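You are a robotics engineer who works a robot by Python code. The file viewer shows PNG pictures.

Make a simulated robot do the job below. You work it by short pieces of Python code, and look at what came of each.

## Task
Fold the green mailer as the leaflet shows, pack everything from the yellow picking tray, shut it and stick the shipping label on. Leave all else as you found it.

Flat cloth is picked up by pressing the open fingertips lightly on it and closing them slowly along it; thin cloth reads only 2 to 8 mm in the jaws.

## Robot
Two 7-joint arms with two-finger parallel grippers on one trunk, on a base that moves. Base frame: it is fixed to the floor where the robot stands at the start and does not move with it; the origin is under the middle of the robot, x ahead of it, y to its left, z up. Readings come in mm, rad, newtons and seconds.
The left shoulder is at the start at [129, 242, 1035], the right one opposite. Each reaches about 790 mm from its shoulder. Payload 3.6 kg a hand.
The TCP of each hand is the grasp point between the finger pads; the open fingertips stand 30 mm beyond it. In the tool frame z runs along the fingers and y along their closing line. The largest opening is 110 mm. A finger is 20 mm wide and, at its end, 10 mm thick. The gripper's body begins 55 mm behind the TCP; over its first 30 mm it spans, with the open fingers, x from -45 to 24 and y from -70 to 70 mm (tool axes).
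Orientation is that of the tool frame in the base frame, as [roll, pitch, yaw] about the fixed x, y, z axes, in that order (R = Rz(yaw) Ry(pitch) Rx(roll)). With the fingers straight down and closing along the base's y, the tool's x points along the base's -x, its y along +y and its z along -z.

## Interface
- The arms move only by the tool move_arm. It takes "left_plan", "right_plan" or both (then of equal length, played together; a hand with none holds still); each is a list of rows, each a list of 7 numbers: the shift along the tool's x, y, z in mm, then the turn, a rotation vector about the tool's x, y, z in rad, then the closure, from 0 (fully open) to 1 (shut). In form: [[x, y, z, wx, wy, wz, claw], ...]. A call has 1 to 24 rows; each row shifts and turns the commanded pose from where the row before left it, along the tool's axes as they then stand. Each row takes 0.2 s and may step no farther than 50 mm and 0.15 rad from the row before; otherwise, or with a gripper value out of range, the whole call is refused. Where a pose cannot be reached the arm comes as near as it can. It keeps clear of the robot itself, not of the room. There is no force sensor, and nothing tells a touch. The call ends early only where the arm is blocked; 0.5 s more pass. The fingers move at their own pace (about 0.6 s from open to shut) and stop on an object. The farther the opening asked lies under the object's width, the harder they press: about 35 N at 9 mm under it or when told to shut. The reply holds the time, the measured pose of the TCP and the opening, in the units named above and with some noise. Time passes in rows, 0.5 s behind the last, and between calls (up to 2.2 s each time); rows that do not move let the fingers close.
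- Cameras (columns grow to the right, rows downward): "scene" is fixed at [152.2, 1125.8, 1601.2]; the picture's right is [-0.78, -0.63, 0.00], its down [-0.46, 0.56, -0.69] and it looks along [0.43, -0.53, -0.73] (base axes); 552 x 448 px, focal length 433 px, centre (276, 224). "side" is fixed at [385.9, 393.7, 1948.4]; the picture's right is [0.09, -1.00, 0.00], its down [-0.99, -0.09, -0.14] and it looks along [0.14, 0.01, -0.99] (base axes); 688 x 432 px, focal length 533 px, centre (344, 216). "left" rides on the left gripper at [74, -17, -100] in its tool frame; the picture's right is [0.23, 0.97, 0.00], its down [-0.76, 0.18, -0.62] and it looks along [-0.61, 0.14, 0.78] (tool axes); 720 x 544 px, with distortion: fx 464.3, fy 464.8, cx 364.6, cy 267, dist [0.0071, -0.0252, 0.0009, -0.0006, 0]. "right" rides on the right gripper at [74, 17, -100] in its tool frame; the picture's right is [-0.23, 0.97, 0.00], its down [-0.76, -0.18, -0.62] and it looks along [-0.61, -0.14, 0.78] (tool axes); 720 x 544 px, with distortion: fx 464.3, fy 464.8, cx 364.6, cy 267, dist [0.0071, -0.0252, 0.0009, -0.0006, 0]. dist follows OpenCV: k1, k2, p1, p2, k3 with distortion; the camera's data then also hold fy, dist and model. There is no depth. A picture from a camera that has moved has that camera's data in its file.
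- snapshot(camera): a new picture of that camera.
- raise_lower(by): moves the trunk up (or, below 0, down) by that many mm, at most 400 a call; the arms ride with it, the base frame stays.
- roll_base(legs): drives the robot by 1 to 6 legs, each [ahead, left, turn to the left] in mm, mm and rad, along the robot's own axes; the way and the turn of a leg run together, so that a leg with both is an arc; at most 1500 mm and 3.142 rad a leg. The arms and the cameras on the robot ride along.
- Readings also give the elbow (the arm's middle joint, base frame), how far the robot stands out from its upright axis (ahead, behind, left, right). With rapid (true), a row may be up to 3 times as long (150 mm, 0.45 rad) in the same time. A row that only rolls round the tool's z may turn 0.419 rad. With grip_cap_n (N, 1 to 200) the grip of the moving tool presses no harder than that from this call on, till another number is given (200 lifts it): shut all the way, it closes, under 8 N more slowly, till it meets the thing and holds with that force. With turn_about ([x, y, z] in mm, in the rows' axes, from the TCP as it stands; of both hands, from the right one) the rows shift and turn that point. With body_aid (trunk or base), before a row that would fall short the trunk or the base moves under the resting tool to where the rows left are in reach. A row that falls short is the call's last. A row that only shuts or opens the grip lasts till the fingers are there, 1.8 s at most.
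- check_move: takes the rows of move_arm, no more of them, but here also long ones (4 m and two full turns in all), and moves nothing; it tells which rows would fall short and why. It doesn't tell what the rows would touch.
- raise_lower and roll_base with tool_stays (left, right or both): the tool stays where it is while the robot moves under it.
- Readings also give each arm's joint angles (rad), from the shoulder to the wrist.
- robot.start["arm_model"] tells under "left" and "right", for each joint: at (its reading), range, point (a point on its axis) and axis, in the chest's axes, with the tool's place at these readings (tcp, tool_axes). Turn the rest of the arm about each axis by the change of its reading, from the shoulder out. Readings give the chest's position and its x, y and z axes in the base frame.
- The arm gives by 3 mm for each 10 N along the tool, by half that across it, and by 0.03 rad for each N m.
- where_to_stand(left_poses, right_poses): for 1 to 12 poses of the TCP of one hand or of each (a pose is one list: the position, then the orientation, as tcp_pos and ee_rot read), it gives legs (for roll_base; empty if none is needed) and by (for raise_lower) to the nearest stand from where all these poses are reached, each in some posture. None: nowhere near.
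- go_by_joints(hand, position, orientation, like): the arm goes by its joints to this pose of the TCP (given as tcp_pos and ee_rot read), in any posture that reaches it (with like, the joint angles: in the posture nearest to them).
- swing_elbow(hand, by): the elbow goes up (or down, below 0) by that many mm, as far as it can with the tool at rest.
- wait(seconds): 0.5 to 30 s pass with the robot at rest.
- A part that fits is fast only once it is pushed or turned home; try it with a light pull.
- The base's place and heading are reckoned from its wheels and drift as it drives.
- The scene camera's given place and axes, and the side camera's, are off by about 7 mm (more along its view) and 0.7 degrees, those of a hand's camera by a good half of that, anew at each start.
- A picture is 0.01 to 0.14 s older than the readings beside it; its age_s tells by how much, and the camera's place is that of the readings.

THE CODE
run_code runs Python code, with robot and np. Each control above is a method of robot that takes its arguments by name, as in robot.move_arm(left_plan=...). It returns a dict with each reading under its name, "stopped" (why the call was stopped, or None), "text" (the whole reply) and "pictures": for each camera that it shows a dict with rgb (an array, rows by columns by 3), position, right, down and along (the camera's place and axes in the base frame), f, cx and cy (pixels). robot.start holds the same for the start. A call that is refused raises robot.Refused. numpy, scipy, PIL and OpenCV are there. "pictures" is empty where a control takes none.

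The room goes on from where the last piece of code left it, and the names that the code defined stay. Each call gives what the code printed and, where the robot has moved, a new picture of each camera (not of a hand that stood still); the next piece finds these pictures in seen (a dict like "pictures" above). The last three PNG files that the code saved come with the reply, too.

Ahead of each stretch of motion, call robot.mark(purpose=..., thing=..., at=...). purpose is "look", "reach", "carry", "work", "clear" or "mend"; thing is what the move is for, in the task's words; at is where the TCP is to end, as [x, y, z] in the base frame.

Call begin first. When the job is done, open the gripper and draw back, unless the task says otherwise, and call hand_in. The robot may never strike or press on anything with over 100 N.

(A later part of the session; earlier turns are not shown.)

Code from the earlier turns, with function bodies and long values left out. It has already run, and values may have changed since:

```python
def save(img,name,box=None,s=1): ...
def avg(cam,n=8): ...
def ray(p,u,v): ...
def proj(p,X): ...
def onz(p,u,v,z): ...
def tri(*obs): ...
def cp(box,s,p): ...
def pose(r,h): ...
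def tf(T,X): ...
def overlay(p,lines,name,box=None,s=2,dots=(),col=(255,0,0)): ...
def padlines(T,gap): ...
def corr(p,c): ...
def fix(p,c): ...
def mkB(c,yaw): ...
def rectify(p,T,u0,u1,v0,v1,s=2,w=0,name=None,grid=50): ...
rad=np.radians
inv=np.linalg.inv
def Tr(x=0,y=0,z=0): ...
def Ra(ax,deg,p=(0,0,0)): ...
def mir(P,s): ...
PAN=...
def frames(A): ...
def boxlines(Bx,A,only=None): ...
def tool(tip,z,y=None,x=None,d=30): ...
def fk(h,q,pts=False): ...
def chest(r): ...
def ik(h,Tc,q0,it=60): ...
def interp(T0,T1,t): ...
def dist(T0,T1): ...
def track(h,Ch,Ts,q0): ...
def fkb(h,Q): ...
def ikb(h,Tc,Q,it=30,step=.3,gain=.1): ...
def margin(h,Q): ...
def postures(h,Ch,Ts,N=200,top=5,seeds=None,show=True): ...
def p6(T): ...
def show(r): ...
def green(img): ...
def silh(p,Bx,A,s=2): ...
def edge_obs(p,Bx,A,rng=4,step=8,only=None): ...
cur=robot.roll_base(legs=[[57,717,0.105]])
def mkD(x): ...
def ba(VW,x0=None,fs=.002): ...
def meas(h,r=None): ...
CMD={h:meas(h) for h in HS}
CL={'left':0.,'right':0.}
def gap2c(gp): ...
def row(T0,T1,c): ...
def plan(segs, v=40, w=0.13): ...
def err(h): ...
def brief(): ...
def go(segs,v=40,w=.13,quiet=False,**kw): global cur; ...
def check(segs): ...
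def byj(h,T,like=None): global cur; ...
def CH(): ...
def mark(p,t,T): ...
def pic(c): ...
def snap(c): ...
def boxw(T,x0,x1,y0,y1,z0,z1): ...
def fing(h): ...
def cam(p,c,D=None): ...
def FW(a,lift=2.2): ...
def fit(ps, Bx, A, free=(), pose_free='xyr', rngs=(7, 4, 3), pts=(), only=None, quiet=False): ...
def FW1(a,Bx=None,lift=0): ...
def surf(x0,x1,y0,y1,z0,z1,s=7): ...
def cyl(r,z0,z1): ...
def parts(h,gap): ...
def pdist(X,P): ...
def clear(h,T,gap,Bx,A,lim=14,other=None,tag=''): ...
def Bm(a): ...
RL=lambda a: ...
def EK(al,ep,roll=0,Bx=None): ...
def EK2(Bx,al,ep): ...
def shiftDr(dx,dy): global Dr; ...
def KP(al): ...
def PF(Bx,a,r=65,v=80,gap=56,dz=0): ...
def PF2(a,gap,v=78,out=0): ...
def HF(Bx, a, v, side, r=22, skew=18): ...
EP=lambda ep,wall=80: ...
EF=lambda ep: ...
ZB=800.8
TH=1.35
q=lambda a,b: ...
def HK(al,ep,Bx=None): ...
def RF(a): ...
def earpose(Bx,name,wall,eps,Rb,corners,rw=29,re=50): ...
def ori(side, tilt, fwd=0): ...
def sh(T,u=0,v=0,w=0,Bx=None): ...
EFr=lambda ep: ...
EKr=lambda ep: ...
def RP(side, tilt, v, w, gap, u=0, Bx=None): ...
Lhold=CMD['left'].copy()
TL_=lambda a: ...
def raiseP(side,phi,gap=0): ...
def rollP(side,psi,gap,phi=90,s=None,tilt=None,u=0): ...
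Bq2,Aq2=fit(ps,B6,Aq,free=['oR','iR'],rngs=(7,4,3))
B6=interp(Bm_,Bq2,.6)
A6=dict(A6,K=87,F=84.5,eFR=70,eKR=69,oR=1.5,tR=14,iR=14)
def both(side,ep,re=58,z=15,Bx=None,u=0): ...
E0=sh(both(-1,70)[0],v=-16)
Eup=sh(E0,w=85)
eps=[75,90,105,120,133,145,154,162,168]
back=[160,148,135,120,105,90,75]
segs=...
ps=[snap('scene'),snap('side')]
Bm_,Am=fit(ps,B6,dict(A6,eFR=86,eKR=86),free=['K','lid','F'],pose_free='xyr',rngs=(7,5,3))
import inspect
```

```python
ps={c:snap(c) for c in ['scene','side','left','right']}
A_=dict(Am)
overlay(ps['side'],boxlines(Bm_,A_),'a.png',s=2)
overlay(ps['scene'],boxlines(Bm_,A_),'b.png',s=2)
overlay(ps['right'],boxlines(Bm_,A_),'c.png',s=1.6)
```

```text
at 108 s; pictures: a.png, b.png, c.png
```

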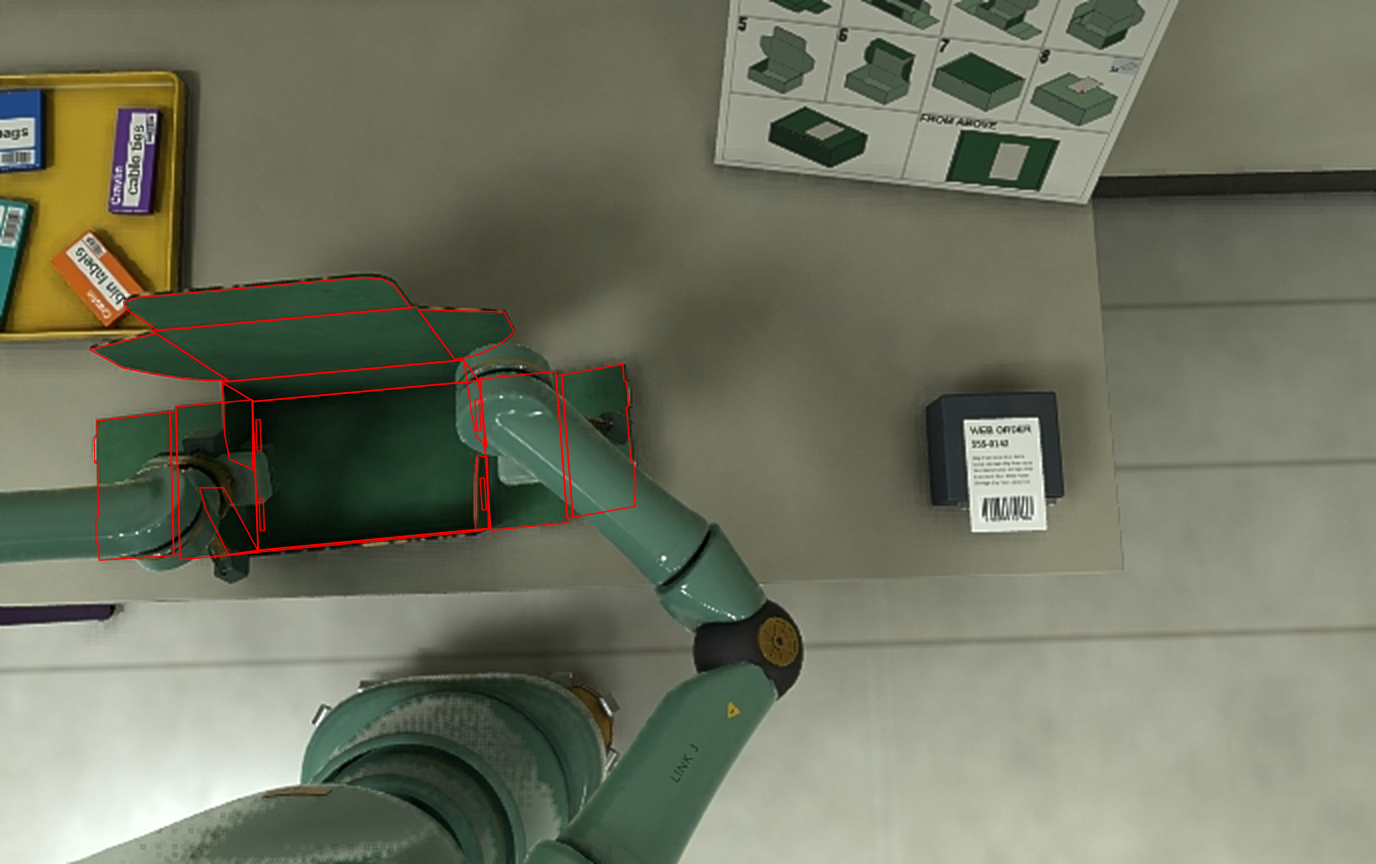

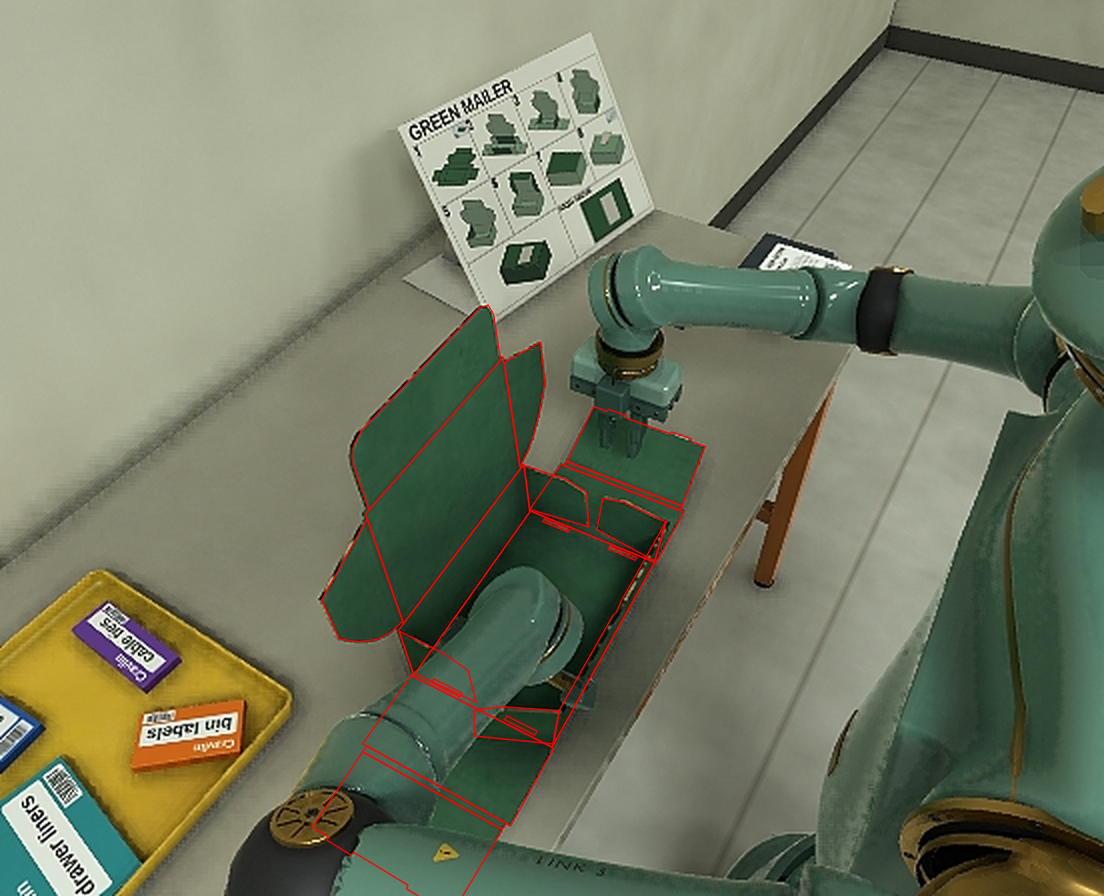

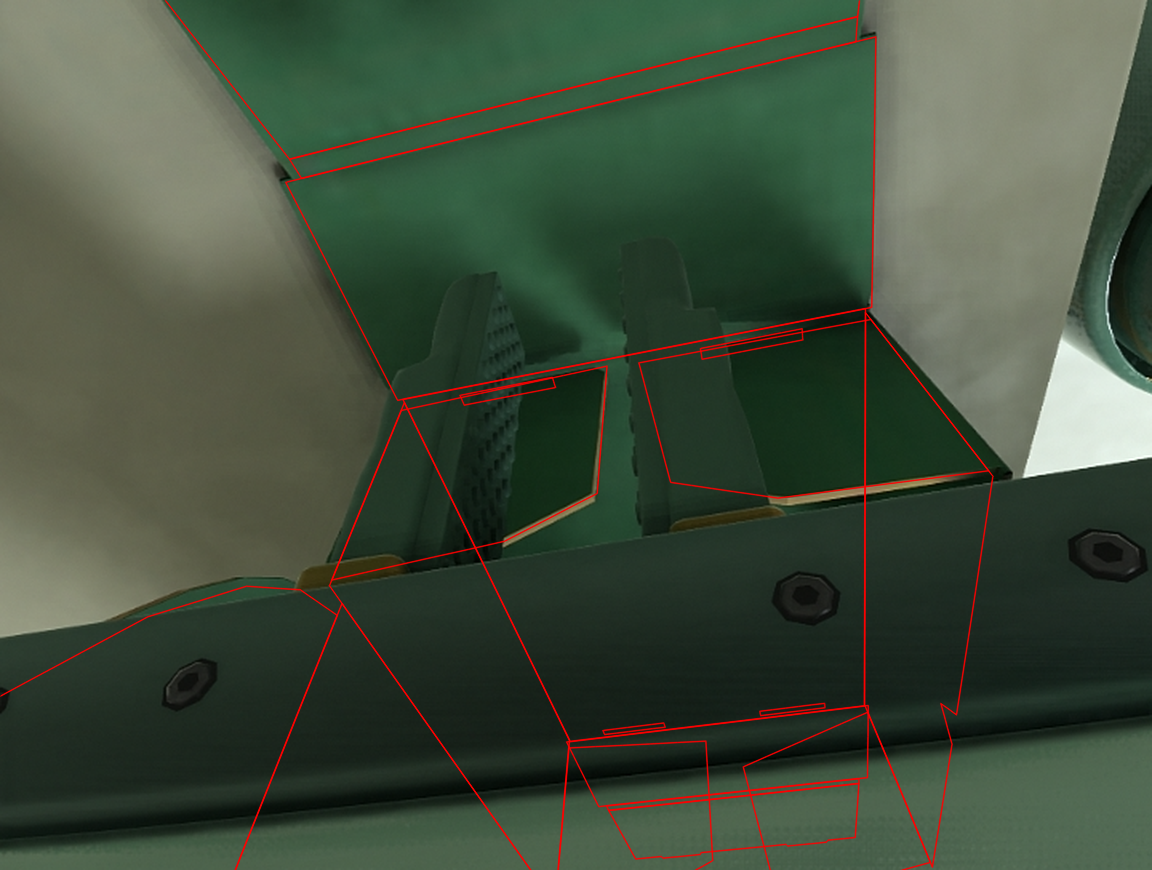

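```python
B6=Tr(1,.5)@Bm_
def AA(side,phi,psi,base=None):
    n_='L' if side>0 else 'R'; A=dict(base or {}); A.update({'o'+n_:phi,'t'+n_:psi/2,'i'+n_:psi/2}); return A
def pinchP(side,phi,psi,s,u=0):
    n_='L' if side>0 else 'R'; F=frames(AA(side,phi,psi))['i'+n_]; P=tf(F,[u,side*(212.5+s),0])
    Rb=ori(side,90-phi-psi); T=np.eye(4); T[:3,:3]=Rb; T[:3,3]=P-30*Rb[:,2]; return B6@T
def conP(side,psi,tilt,gap,s,fin,touch=None,phi=90,u=0):
    # fin: +1 inner finger, -1 outer finger: its pad's tip edge lies at s on the inner wall; touch: fingers that may bear
    n_='L' if side>0 else 'R'; Rb=ori(side,tilt); yin=-side*np.sign(Rb[1,1])
    F=frames(AA(side,phi,psi))['i'+n_]; P=tf(F,[u,side*(212.5+s),-TH]); n=F[:3,2]
    C=np.array([(0,f*yin*(gap/2+y_),z_) for f in (touch or [fin]) for y_,z_ in((0,30),(6,30),(8.5,28.5),(9.5,26))])@Rb.T
    c=Rb@np.array([0,fin*yin*gap/2,30]); c=c+n*((C@n).max()-c@n)
    T=np.eye(4); T[:3,:3]=Rb; T[:3,3]=P-c; return B6@T
def inbox(T): 
    X=inv(B6)@T; return np.round(X[:3,3]+30*X[:3,2],1)
Ab=dict(Am)
P0=pinchP(-1,2,32,45)
Ppre=P0@Tr(0,0,-52)
Lh=(CMD['left'],2)
print('pre',inbox(Ppre),'pinch',inbox(P0))
clear('right',Ppre,28,B6,Ab,25,Lh,'pre'); clear('right',P0,28,B6,Ab,25,Lh,'in')
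mid=sh(interp(CMD['right'],Ppre,.5),v=-22,w=14)
for f in (.25,.5,.75,1): clear('right',interp(CMD['right'],mid,f),25,B6,Ab,25,Lh,'m%.2f'%f)
for f in (.25,.5,.75): clear('right',interp(mid,Ppre,f),28,B6,Ab,25,Lh,'n%.2f'%f)
raiseS=[(ph,np.interp(ph,[2,45,90],[32,26,22])) for ph in np.linspace(2,90,15)]
for ph,psi in raiseS[::2]: clear('right',pinchP(-1,ph,psi,45),3,B6,AA(-1,ph,psi,Ab),20,Lh,'phi %.0f'%ph)
segs=[{'right':mid,'rg':28},{'right':Ppre},{'right':P0}]+[{'right':pinchP(-1,ph,psi,45)} for ph,psi in raiseS[2::2]]+[{'right':conP(-1,80,18,50,43,-1)},{'right':conP(-1,82,0,80,45,1)},{'right':conP(-1,180,0,9,48,1)}]
r=check(segs); print(r['text'][:800] if r else r)
postures('right',CH(),[mid,Ppre,P0,pinchP(-1,45,26,45),pinchP(-1,90,22,45),conP(-1,80,18,50,43,-1),conP(-1,180,0,9,48,1)],seeds=[meas_q] if False else None,top=3)
```

```text
pre [  -0.  -292.5   59.1] pinch [  -0.  -249.4   30.1]
pre f-/iR 20, hands 342
in f+/iR 18, f-/table 12, f-/iR 7, hands 301
m0.25 hands 240
m0.50 hands 267
m0.75 hands 292
m1.00 hands 308
n0.25 f-/iR 21, hands 314
n0.50 f-/iR 16, hands 321
n0.75 f-/iR 17, hands 331
phi 2 f+/iR 1, f-/iR 2, hands 309
phi 15 f+/iR 1, f-/iR 2, hands 296
phi 27 f+/iR 1, f-/iR 2, hands 280
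phi 40 f+/iR 1, f-/iR 1, hands 257
phi 52 f+/iR 1, f-/iR 2, hands 216
phi 65 f+/iR 1, f-/iR 2, hands 173
phi 77 f+/iR 2, f-/iR 1, hands 126
phi 90 f+/iR 1, f-/iR 1, hands 75
every row is in reach
every row is in reach
 mg 0.33 err 0.000 jump 0.16 [0.88, 0.76, -0.58, 1.36, 2.33, -2.32, 0.34] -> [1.2, 0.59, -1.34, 1.69, 1.76, -1.9, 1.61] elb [ 316.  299. 1040.] [ 374.  362. 1070.]
 mg 0.12 err 0.000 jump 0.17 [1.34, 0.96, -1.41, 1.36, 2.47, -1.75, -0.03] -> [1.27, 0.6, -1.42, 1.69, 1.77, -1.82, 1.59] elb [ 332.  266. 1130.] [ 379.  360. 1084.]
 mg 0.02 err 0.220 jump 0.19 [0.97, 0.84, -0.77, 1.36, -2.29, 2.15, 1.88] -> [1.0, 0.49, -0.96, 1.53, -2.84, 2.22, 2.98] elb [ 319.  285. 1062.] [ 356.  385. 1024.]
at 108 s; pictures: scene, side
```

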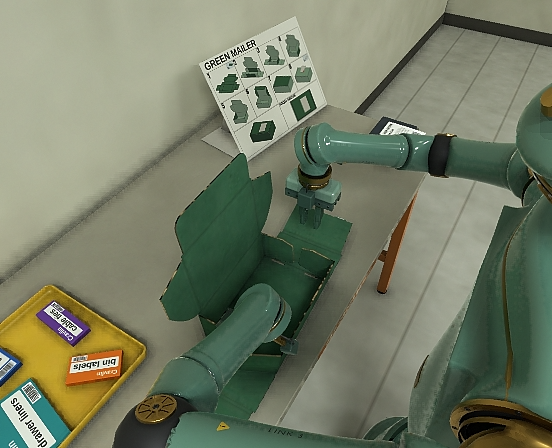

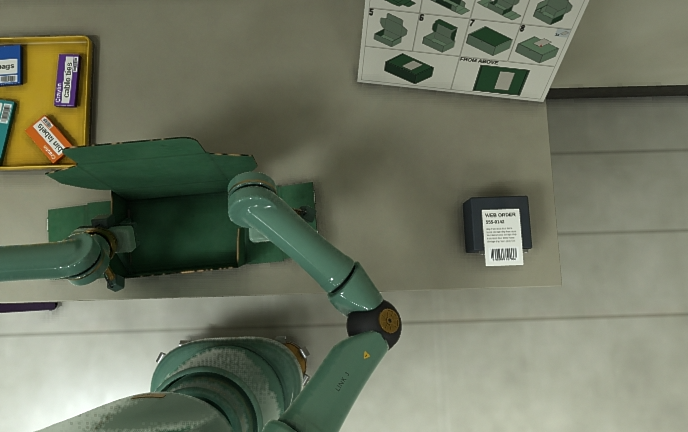

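```python
P0=pinchP(-1,1.5,31,45); Ppre=P0@Tr(0,0,-52)
mid=sh(interp(CMD['right'],Ppre,.55),v=-22,w=12)
mark('reach','right side wall of the green mailer',P0)
go([{'right':mid,'rg':28},{'right':Ppre}],v=35,w=.145)
pr=snap('right'); psd=snap('side'); psc=snap('scene')
overlay(pr,boxlines(B6,Ab),'c.png',s=1.6)
overlay(psd,boxlines(B6,Ab),'a.png',box=(150,120,420,320),s=4)
```

```text
rows 13
t 110.9 stopped: None chest z 1198.6
  left [483.4 861.5 834.5] err [ 0.4 -0.4  3.3] [-0.2  0.3  0.3] gap 2.1 q [1.57, 0.4, -2.04, 1.81, -2.69, 1.33, -1.78] elb [ 326. 1100. 1144.]
  right [546.3 421.1 871.1] err [ 2. -1. -2.] [-0.   0.1 -0.3] gap 28.3 q [0.8, 0.85, -0.64, 0.99, 2.65, -1.94, 0.41] elb [ 289.  283. 1040.]
at 111 s; pictures: scene, right, side, c.png, a.png
```

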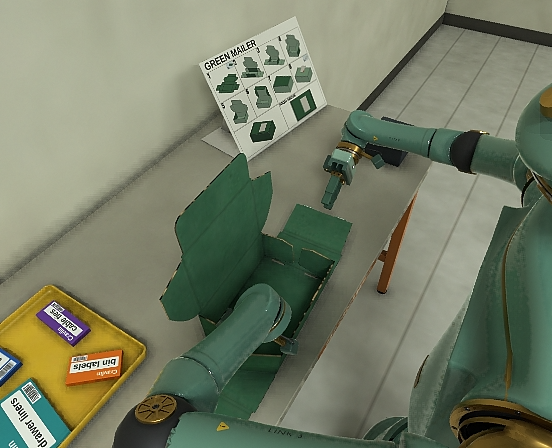

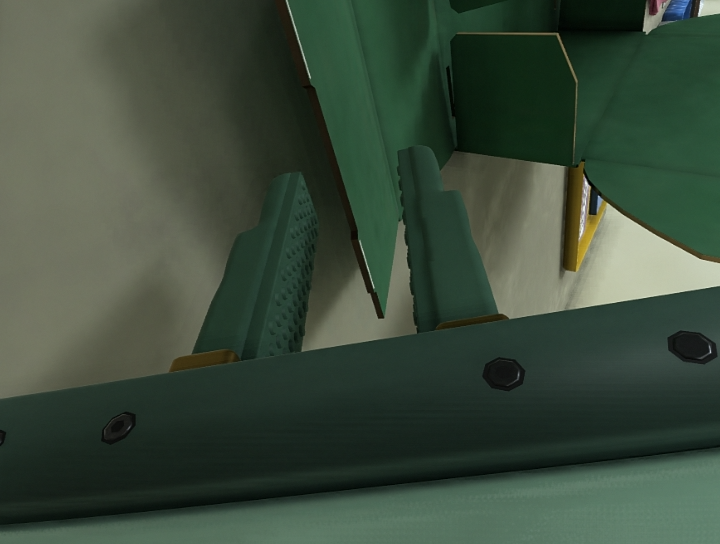

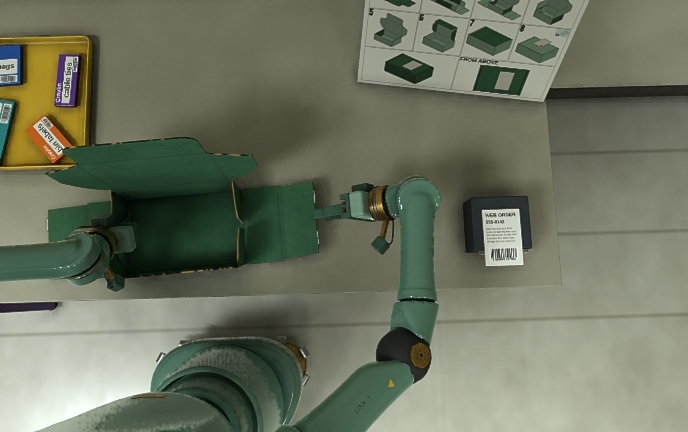

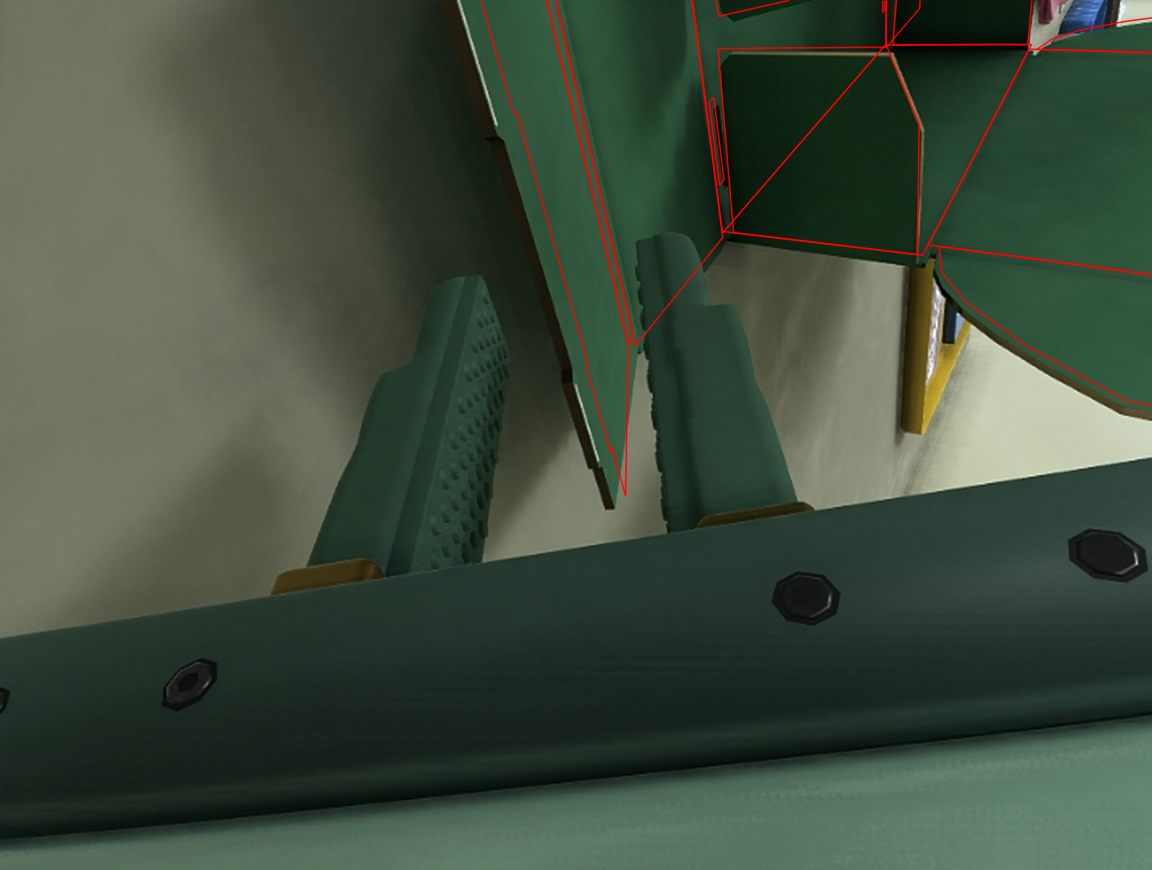

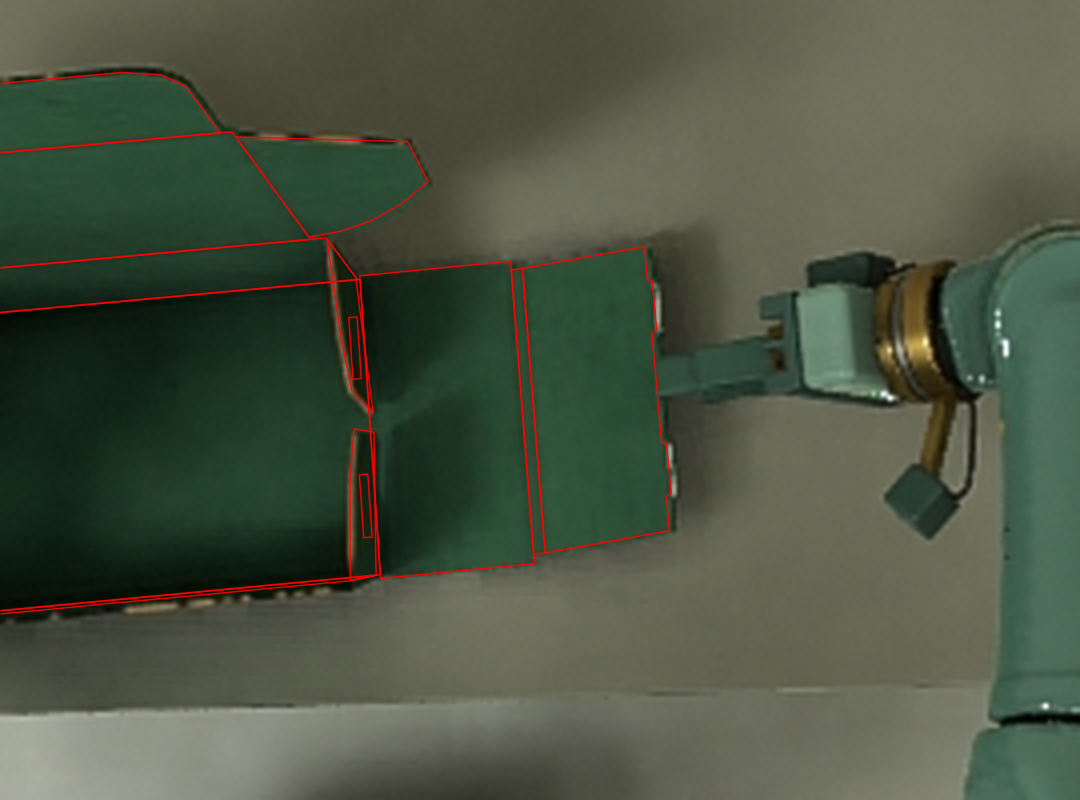

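```python
obs=[((75,-291),q(612,507)),((56,-294),q(595,466)),((30,-294),q(567,380)),((-30,-294),q(493,133))]
for psi in (18,20,22,24,26,28):
    F=B6@frames(AA(-1,1.5,psi))['iR']
    print(psi,[np.round(np.array(proj(pr,tf(F,[a,b,0]))).ravel()-np.array(px),1).tolist() for (a,b),px in obs])
```

```text
18 [[-22.5, -5.1], [-24.4, -5.8], [-24.1, -1.4], [-32.5, -3.2]]
20 [[-16.5, -5.2], [-17.7, -6.0], [-16.9, -1.8], [-23.9, -4.8]]
22 [[-10.4, -5.4], [-11.0, -6.4], [-9.7, -2.5], [-15.0, -6.5]]
24 [[-4.2, -5.8], [-4.1, -6.9], [-2.2, -3.3], [-5.9, -8.4]]
26 [[2.1, -6.4], [2.8, -7.6], [5.3, -4.2], [3.4, -10.4]]
28 [[8.4, -7.1], [9.8, -8.5], [12.8, -5.4], [12.8, -12.5]]
at 111 s; pictures: none, as the robot has not moved
```

```python
P0=pinchP(-1,1.5,30,45)
go([{'right':P0,'n':3},{'rg':0,'n':1}],v=25,quiet=True)
print(cur['left_gap'] if 'left_gap' in cur else '', end=''); brief()
mark('work','right side wall of the green mailer',pinchP(-1,90,22,45))
seq=[(ph,np.interp(ph,[1.5,45,90],[30,26,22])) for ph in (5,11,18,25,32,39,46,53,60)]
go([{'right':pinchP(-1,ph,psi,45),'n':1} for ph,psi in seq],w=.145)
pr=snap('right'); psd=snap('side'); psc=snap('scene')
A1=AA(-1,*seq[-1],Ab)
overlay(pr,boxlines(B6,A1),'c.png',s=1.6)
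overlay(psc,boxlines(B6,A1),'b.png',box=(150,120,420,380),s=4)
```

```text
t 112.4 stopped: None chest z 1198.6
  left [483.3 861.  834.5] err [ 0.3 -0.9  3.3] [-0.3  0.3  0.2] gap 2.1 q [1.57, 0.4, -2.04, 1.81, -2.69, 1.33, -1.78] elb [ 325. 1100. 1144.]
  right [536.8 464.9 842.1] err [ 0.3  0.3 -1.9] [ 0.3  0.  -0.1] gap 2.2 q [0.73, 0.79, -0.63, 1.05, 2.56, -1.81, 0.37] elb [ 281.  299. 1014.]
rows 9
t 114.7 stopped: None chest z 1198.6
  left [482.7 861.7 833.4] err [-0.3 -0.2  2.2] [-0.5  0.2  0.1] gap 2.1 q [1.57, 0.41, -2.04, 1.82, -2.7, 1.32, -1.78] elb [ 323. 1103. 1143.]
  right [517.9 564.1 952.4] err [-0.1 -1.2 -0.7] [-0.2 -0.1 -0. ] gap 2.2 q [1.26, 0.77, -1.14, 1.8, 2.03, -2.06, 1.59] elb [ 356.  322. 1101.]
at 115 s; pictures: scene, right, side, c.png, b.png
```

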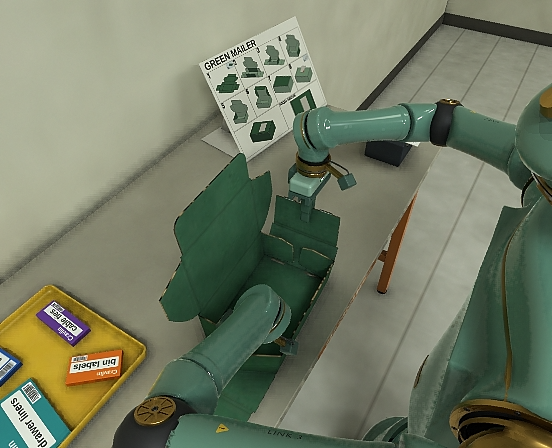

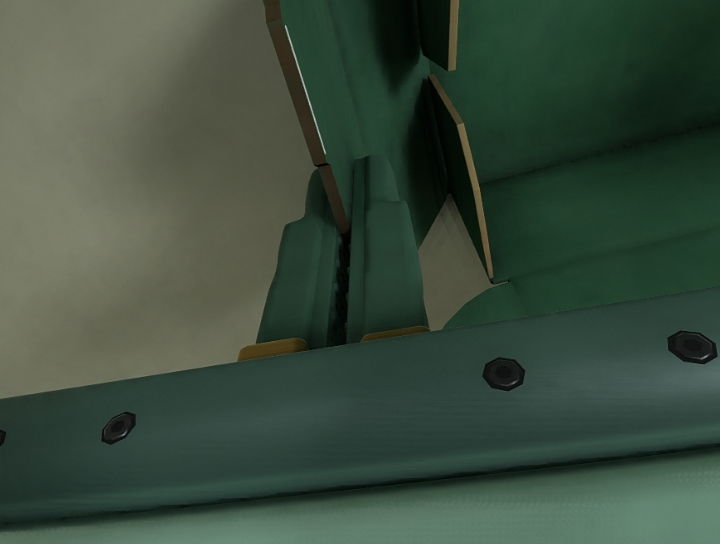

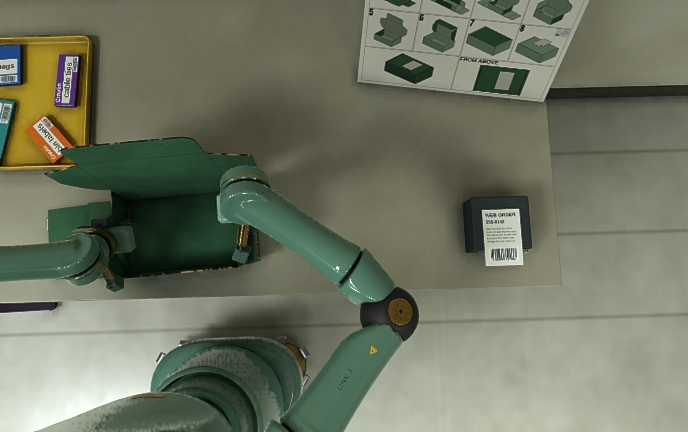

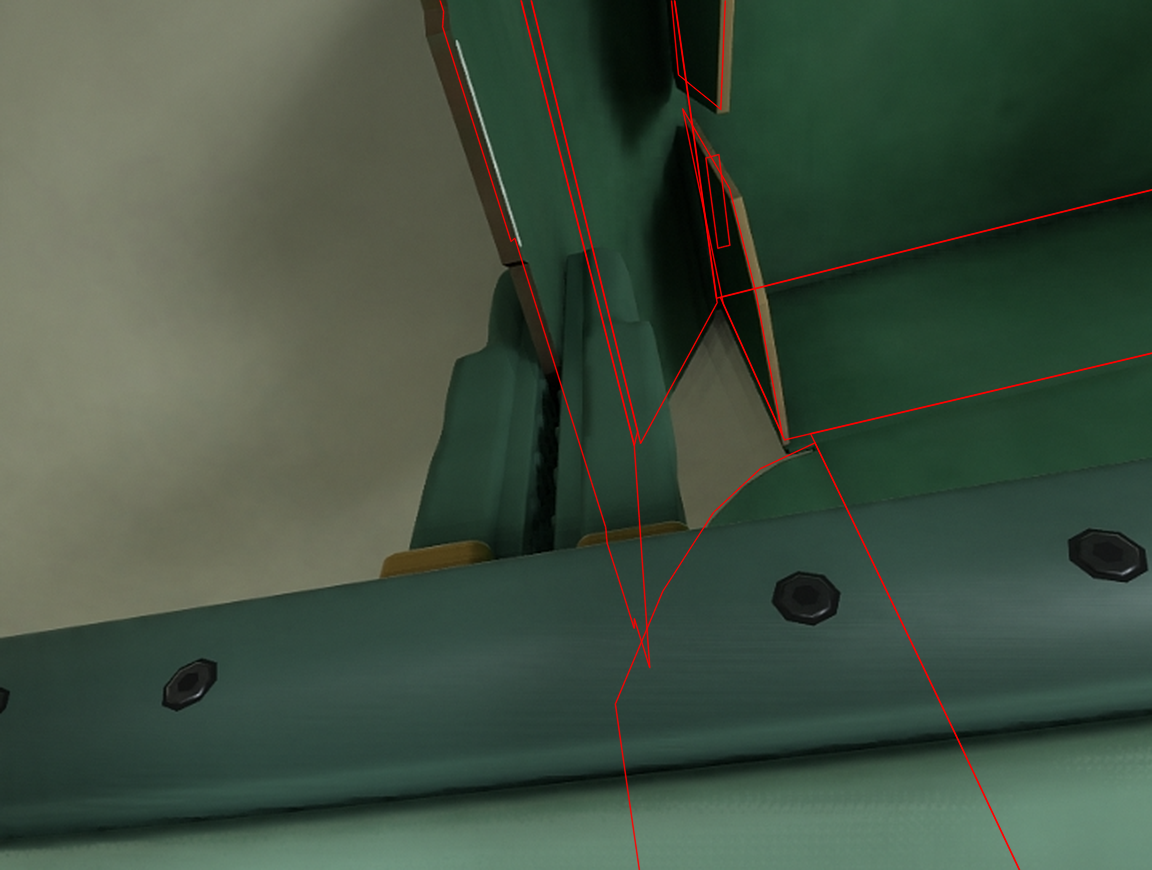

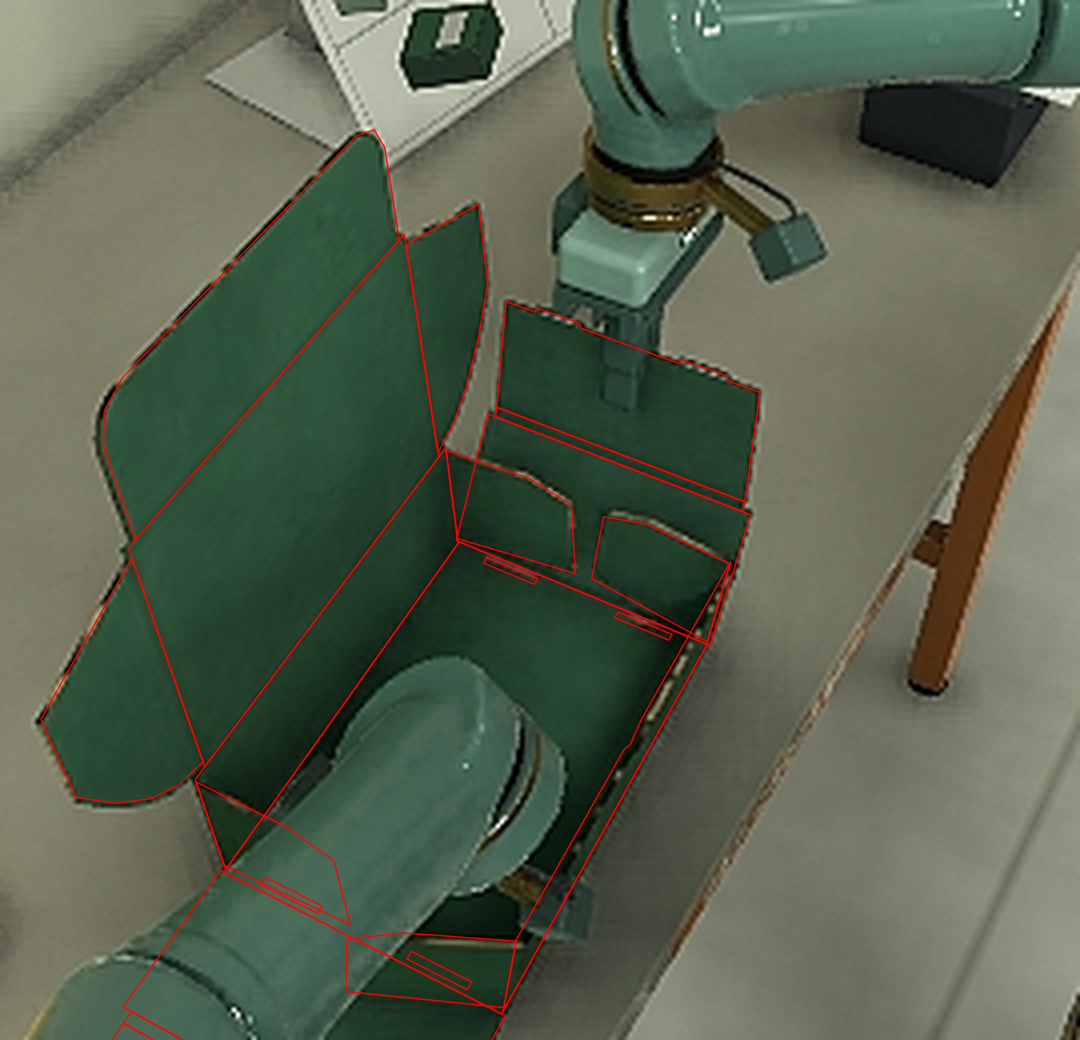

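```python
segs=[{'right':pinchP(-1,ph,np.interp(ph,[1.5,45,90],[30,26,22]),45),'n':1} for ph in (67,74,80,85,89)]
PA=[(27,-19,14,45),(34,-14,28,44),(42,-8,40,43),(50,-2,50,43),(58,4,50,43),(66,10,50,43),(74,15,50,43),(80,18,50,43)]
for psi,t,g,s in PA:
    T=conP(-1,psi,t,g,s,-1); segs.append({'right':T,'rg':g,'n':1})
    clear('right',T,g,B6,AA(-1,90,psi,Ab),14,Lh,'psi %d'%psi)
mark('work','right side wall of the green mailer',segs[-1]['right'])
go(segs,w=.145)
pr=snap('right'); psd=snap('side'); psc=snap('scene')
A1=AA(-1,90,80,Ab)
overlay(pr,boxlines(B6,A1),'c.png',s=1.6)
overlay(psc,boxlines(B6,A1),'b.png',box=(150,120,420,380),s=4)
```

```text
psi 27 f+/iR 8, f-/iR 1, hands 72
psi 34 f-/iR 1, hands 71
psi 42 f-/iR 1, hands 73
psi 50 f-/iR 1, hands 72
psi 58 f-/iR 1, hands 77
psi 66 f-/iR 1, hands 84
psi 74 f-/iR 1, hands 84
psi 80 f-/iR 1, hands 83
rows 13
t 117.6 stopped: None chest z 1200.3
  left [482.8 861.8 833.4] err [-0.2 -0.1  2.2] [-0.2  0.2  0.1] gap 2.1 q [1.57, 0.4, -2.04, 1.81, -2.7, 1.33, -1.78] elb [ 327. 1100. 1144.]
  right [498.7 673.6 935. ] err [ 0.7 -0.7  0.8] [-0.2 -0.3  0. ] gap 49.7 q [1.11, 0.55, -1.04, 1.76, 1.89, -1.92, 1.6] elb [ 362.  380. 1055.]
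at 118 s; pictures: scene, right, side, c.png, b.png
```

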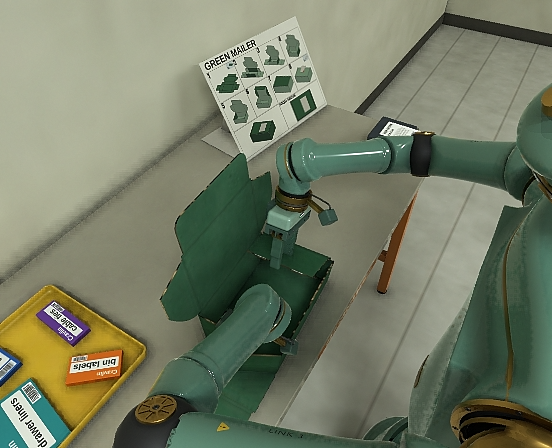

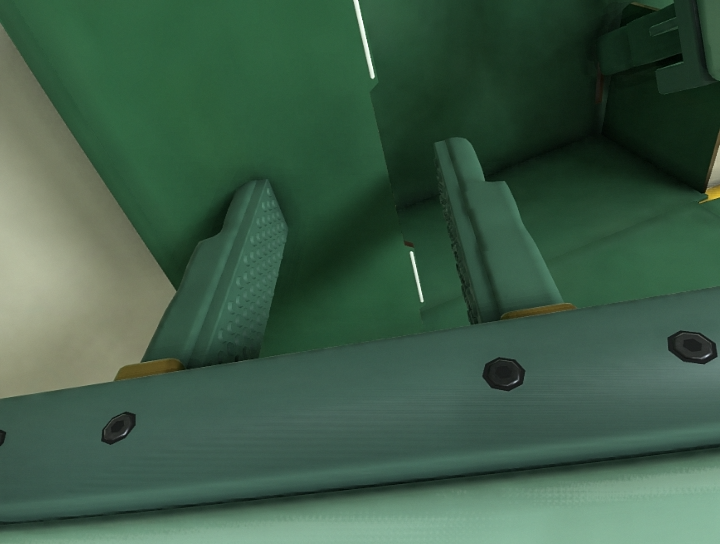

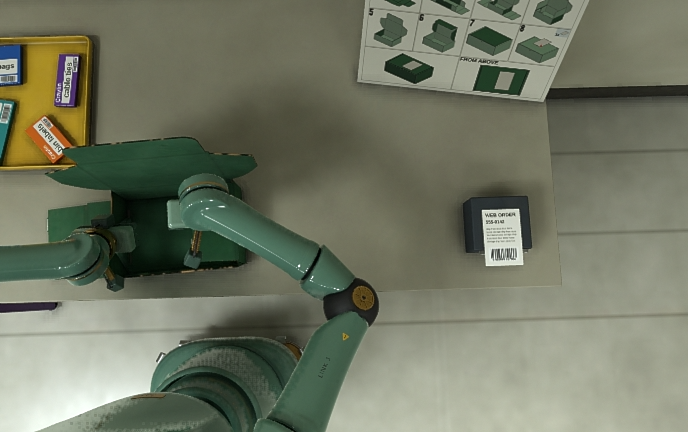

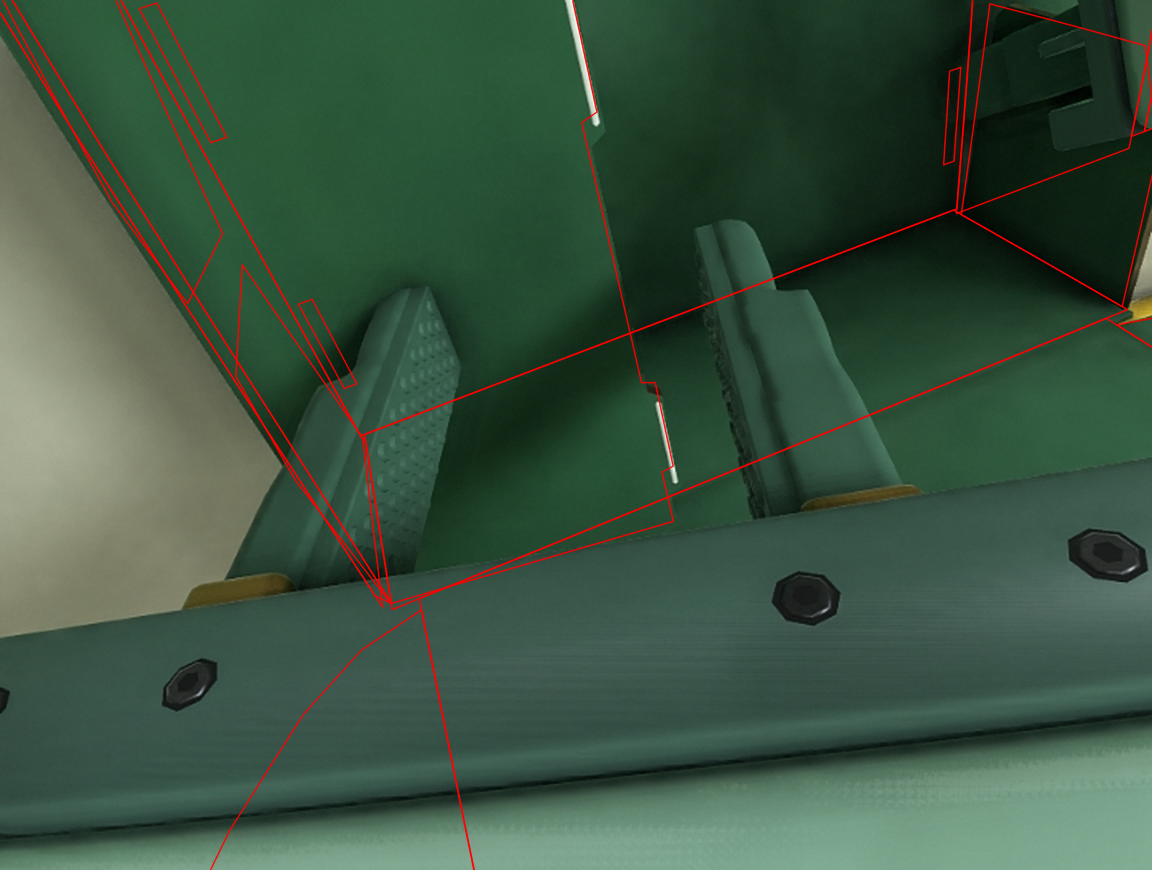

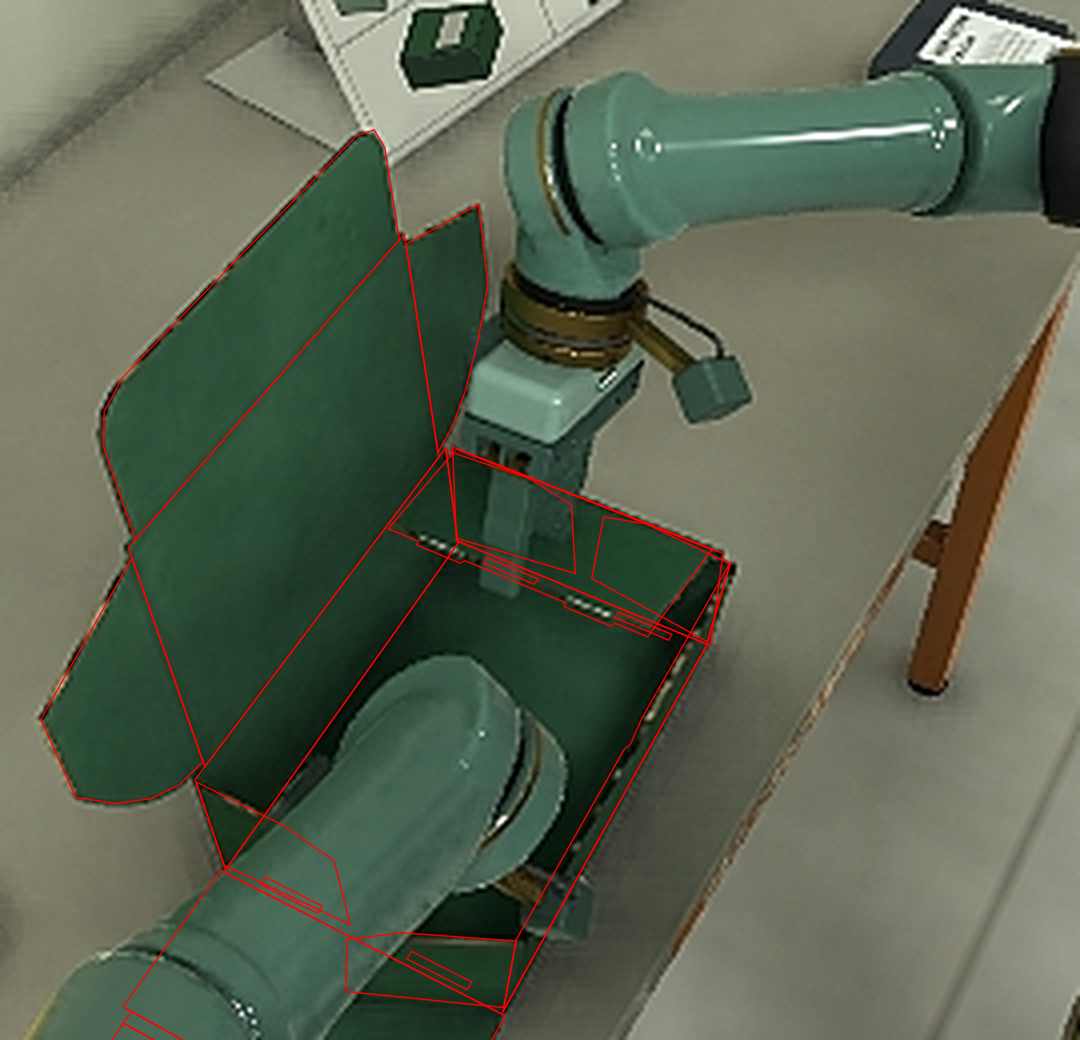

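```python
def rin(side,psi,s): X=inv(B6)@conP(side,psi,0,0,s,1); return side*(X[:3,3]+30*X[:3,2])[1]
def rollC(side,psi,s=46):
    ro=np.interp(psi,[96,104,114,170],[148,138,128,126.5]); g=float(ro-rin(side,psi,s)); return conP(side,psi,0,g,s,1),g
def lag(h,PL,g0):
    k=h[0]+'g'; gs=[g0]+[g for T,g in PL]
    return [{h:T,k:gs[i],'n':1} for i,(T,g) in enumerate(PL)]+[{k:gs[-1],'n':1}]
PL=[(conP(-1,80,18,g,43,-1),g) for g in (34,18)]+[(conP(-1,80,15,3,43,-1),3),(conP(-1,80,8,3,43,-1,[1,-1]),3),(conP(-1,80,1,3,46,1,[1,-1]),3)]
PL+=[(conP(-1,psi,0,g,46,1),g) for psi,g in ((80,23),(81,43),(85,60))]+[rollC(-1,psi) for psi in (93,102,111,120,130,140)]
for T,g in PL: print(inbox(T),round(g,1),end=' | ')
mark('work','right side wall of the green mailer',PL[-1][0])
go(lag('right',PL,50),w=.145)
pr=snap('right'); psd=snap('side'); psc=snap('scene')
A1=AA(-1,90,140,Ab)
overlay(pr,boxlines(B6,A1),'c.png',s=1.6)
overlay(psc,boxlines(B6,A1),'b.png',box=(150,120,420,380),s=4)
```

```text
[  0.  -61.2 102.4] 34 | [  0.  -68.8  99.9] 18 | [  0.  -75.9  97.2] 3 | [ -0.  -75.8  96.8] 3 | [  0.  -75.9  97.7] 3 | [ -0.  -85.9  97.8] 23 | [  0.  -95.7  96.9] 43 | [   0.  -103.4   93.2] 60 | [   0.  -110.4   85.9] 75.2 | [  -0.  -106.8   78.3] 67.3 | [   0.  -102.9   71. ] 56.3 | [   0.  -102.6   63.9] 50.5 | [  -0.  -104.5   56.7] 46.1 | [   0.  -107.    50.4] 40.5 | rows 15
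t 121.3 stopped: None chest z 1199.3
  left [482.8 861.5 833.3] err [-0.2 -0.4  2.1] [-0.2  0.1  0.1] gap 2.1 q [1.57, 0.4, -2.04, 1.81, -2.7, 1.33, -1.78] elb [ 327. 1100. 1144.]
  right [506.4 630.3 881.8] err [ 0.5 -0.6  0.6] [-0.1 -0.3  0.1] gap 41.4 q [1.15, 0.54, -1.21, 1.7, 1.79, -2.05, 1.68] elb [ 366.  381. 1055.]
at 121 s; pictures: scene, right, side, c.png, b.png
```

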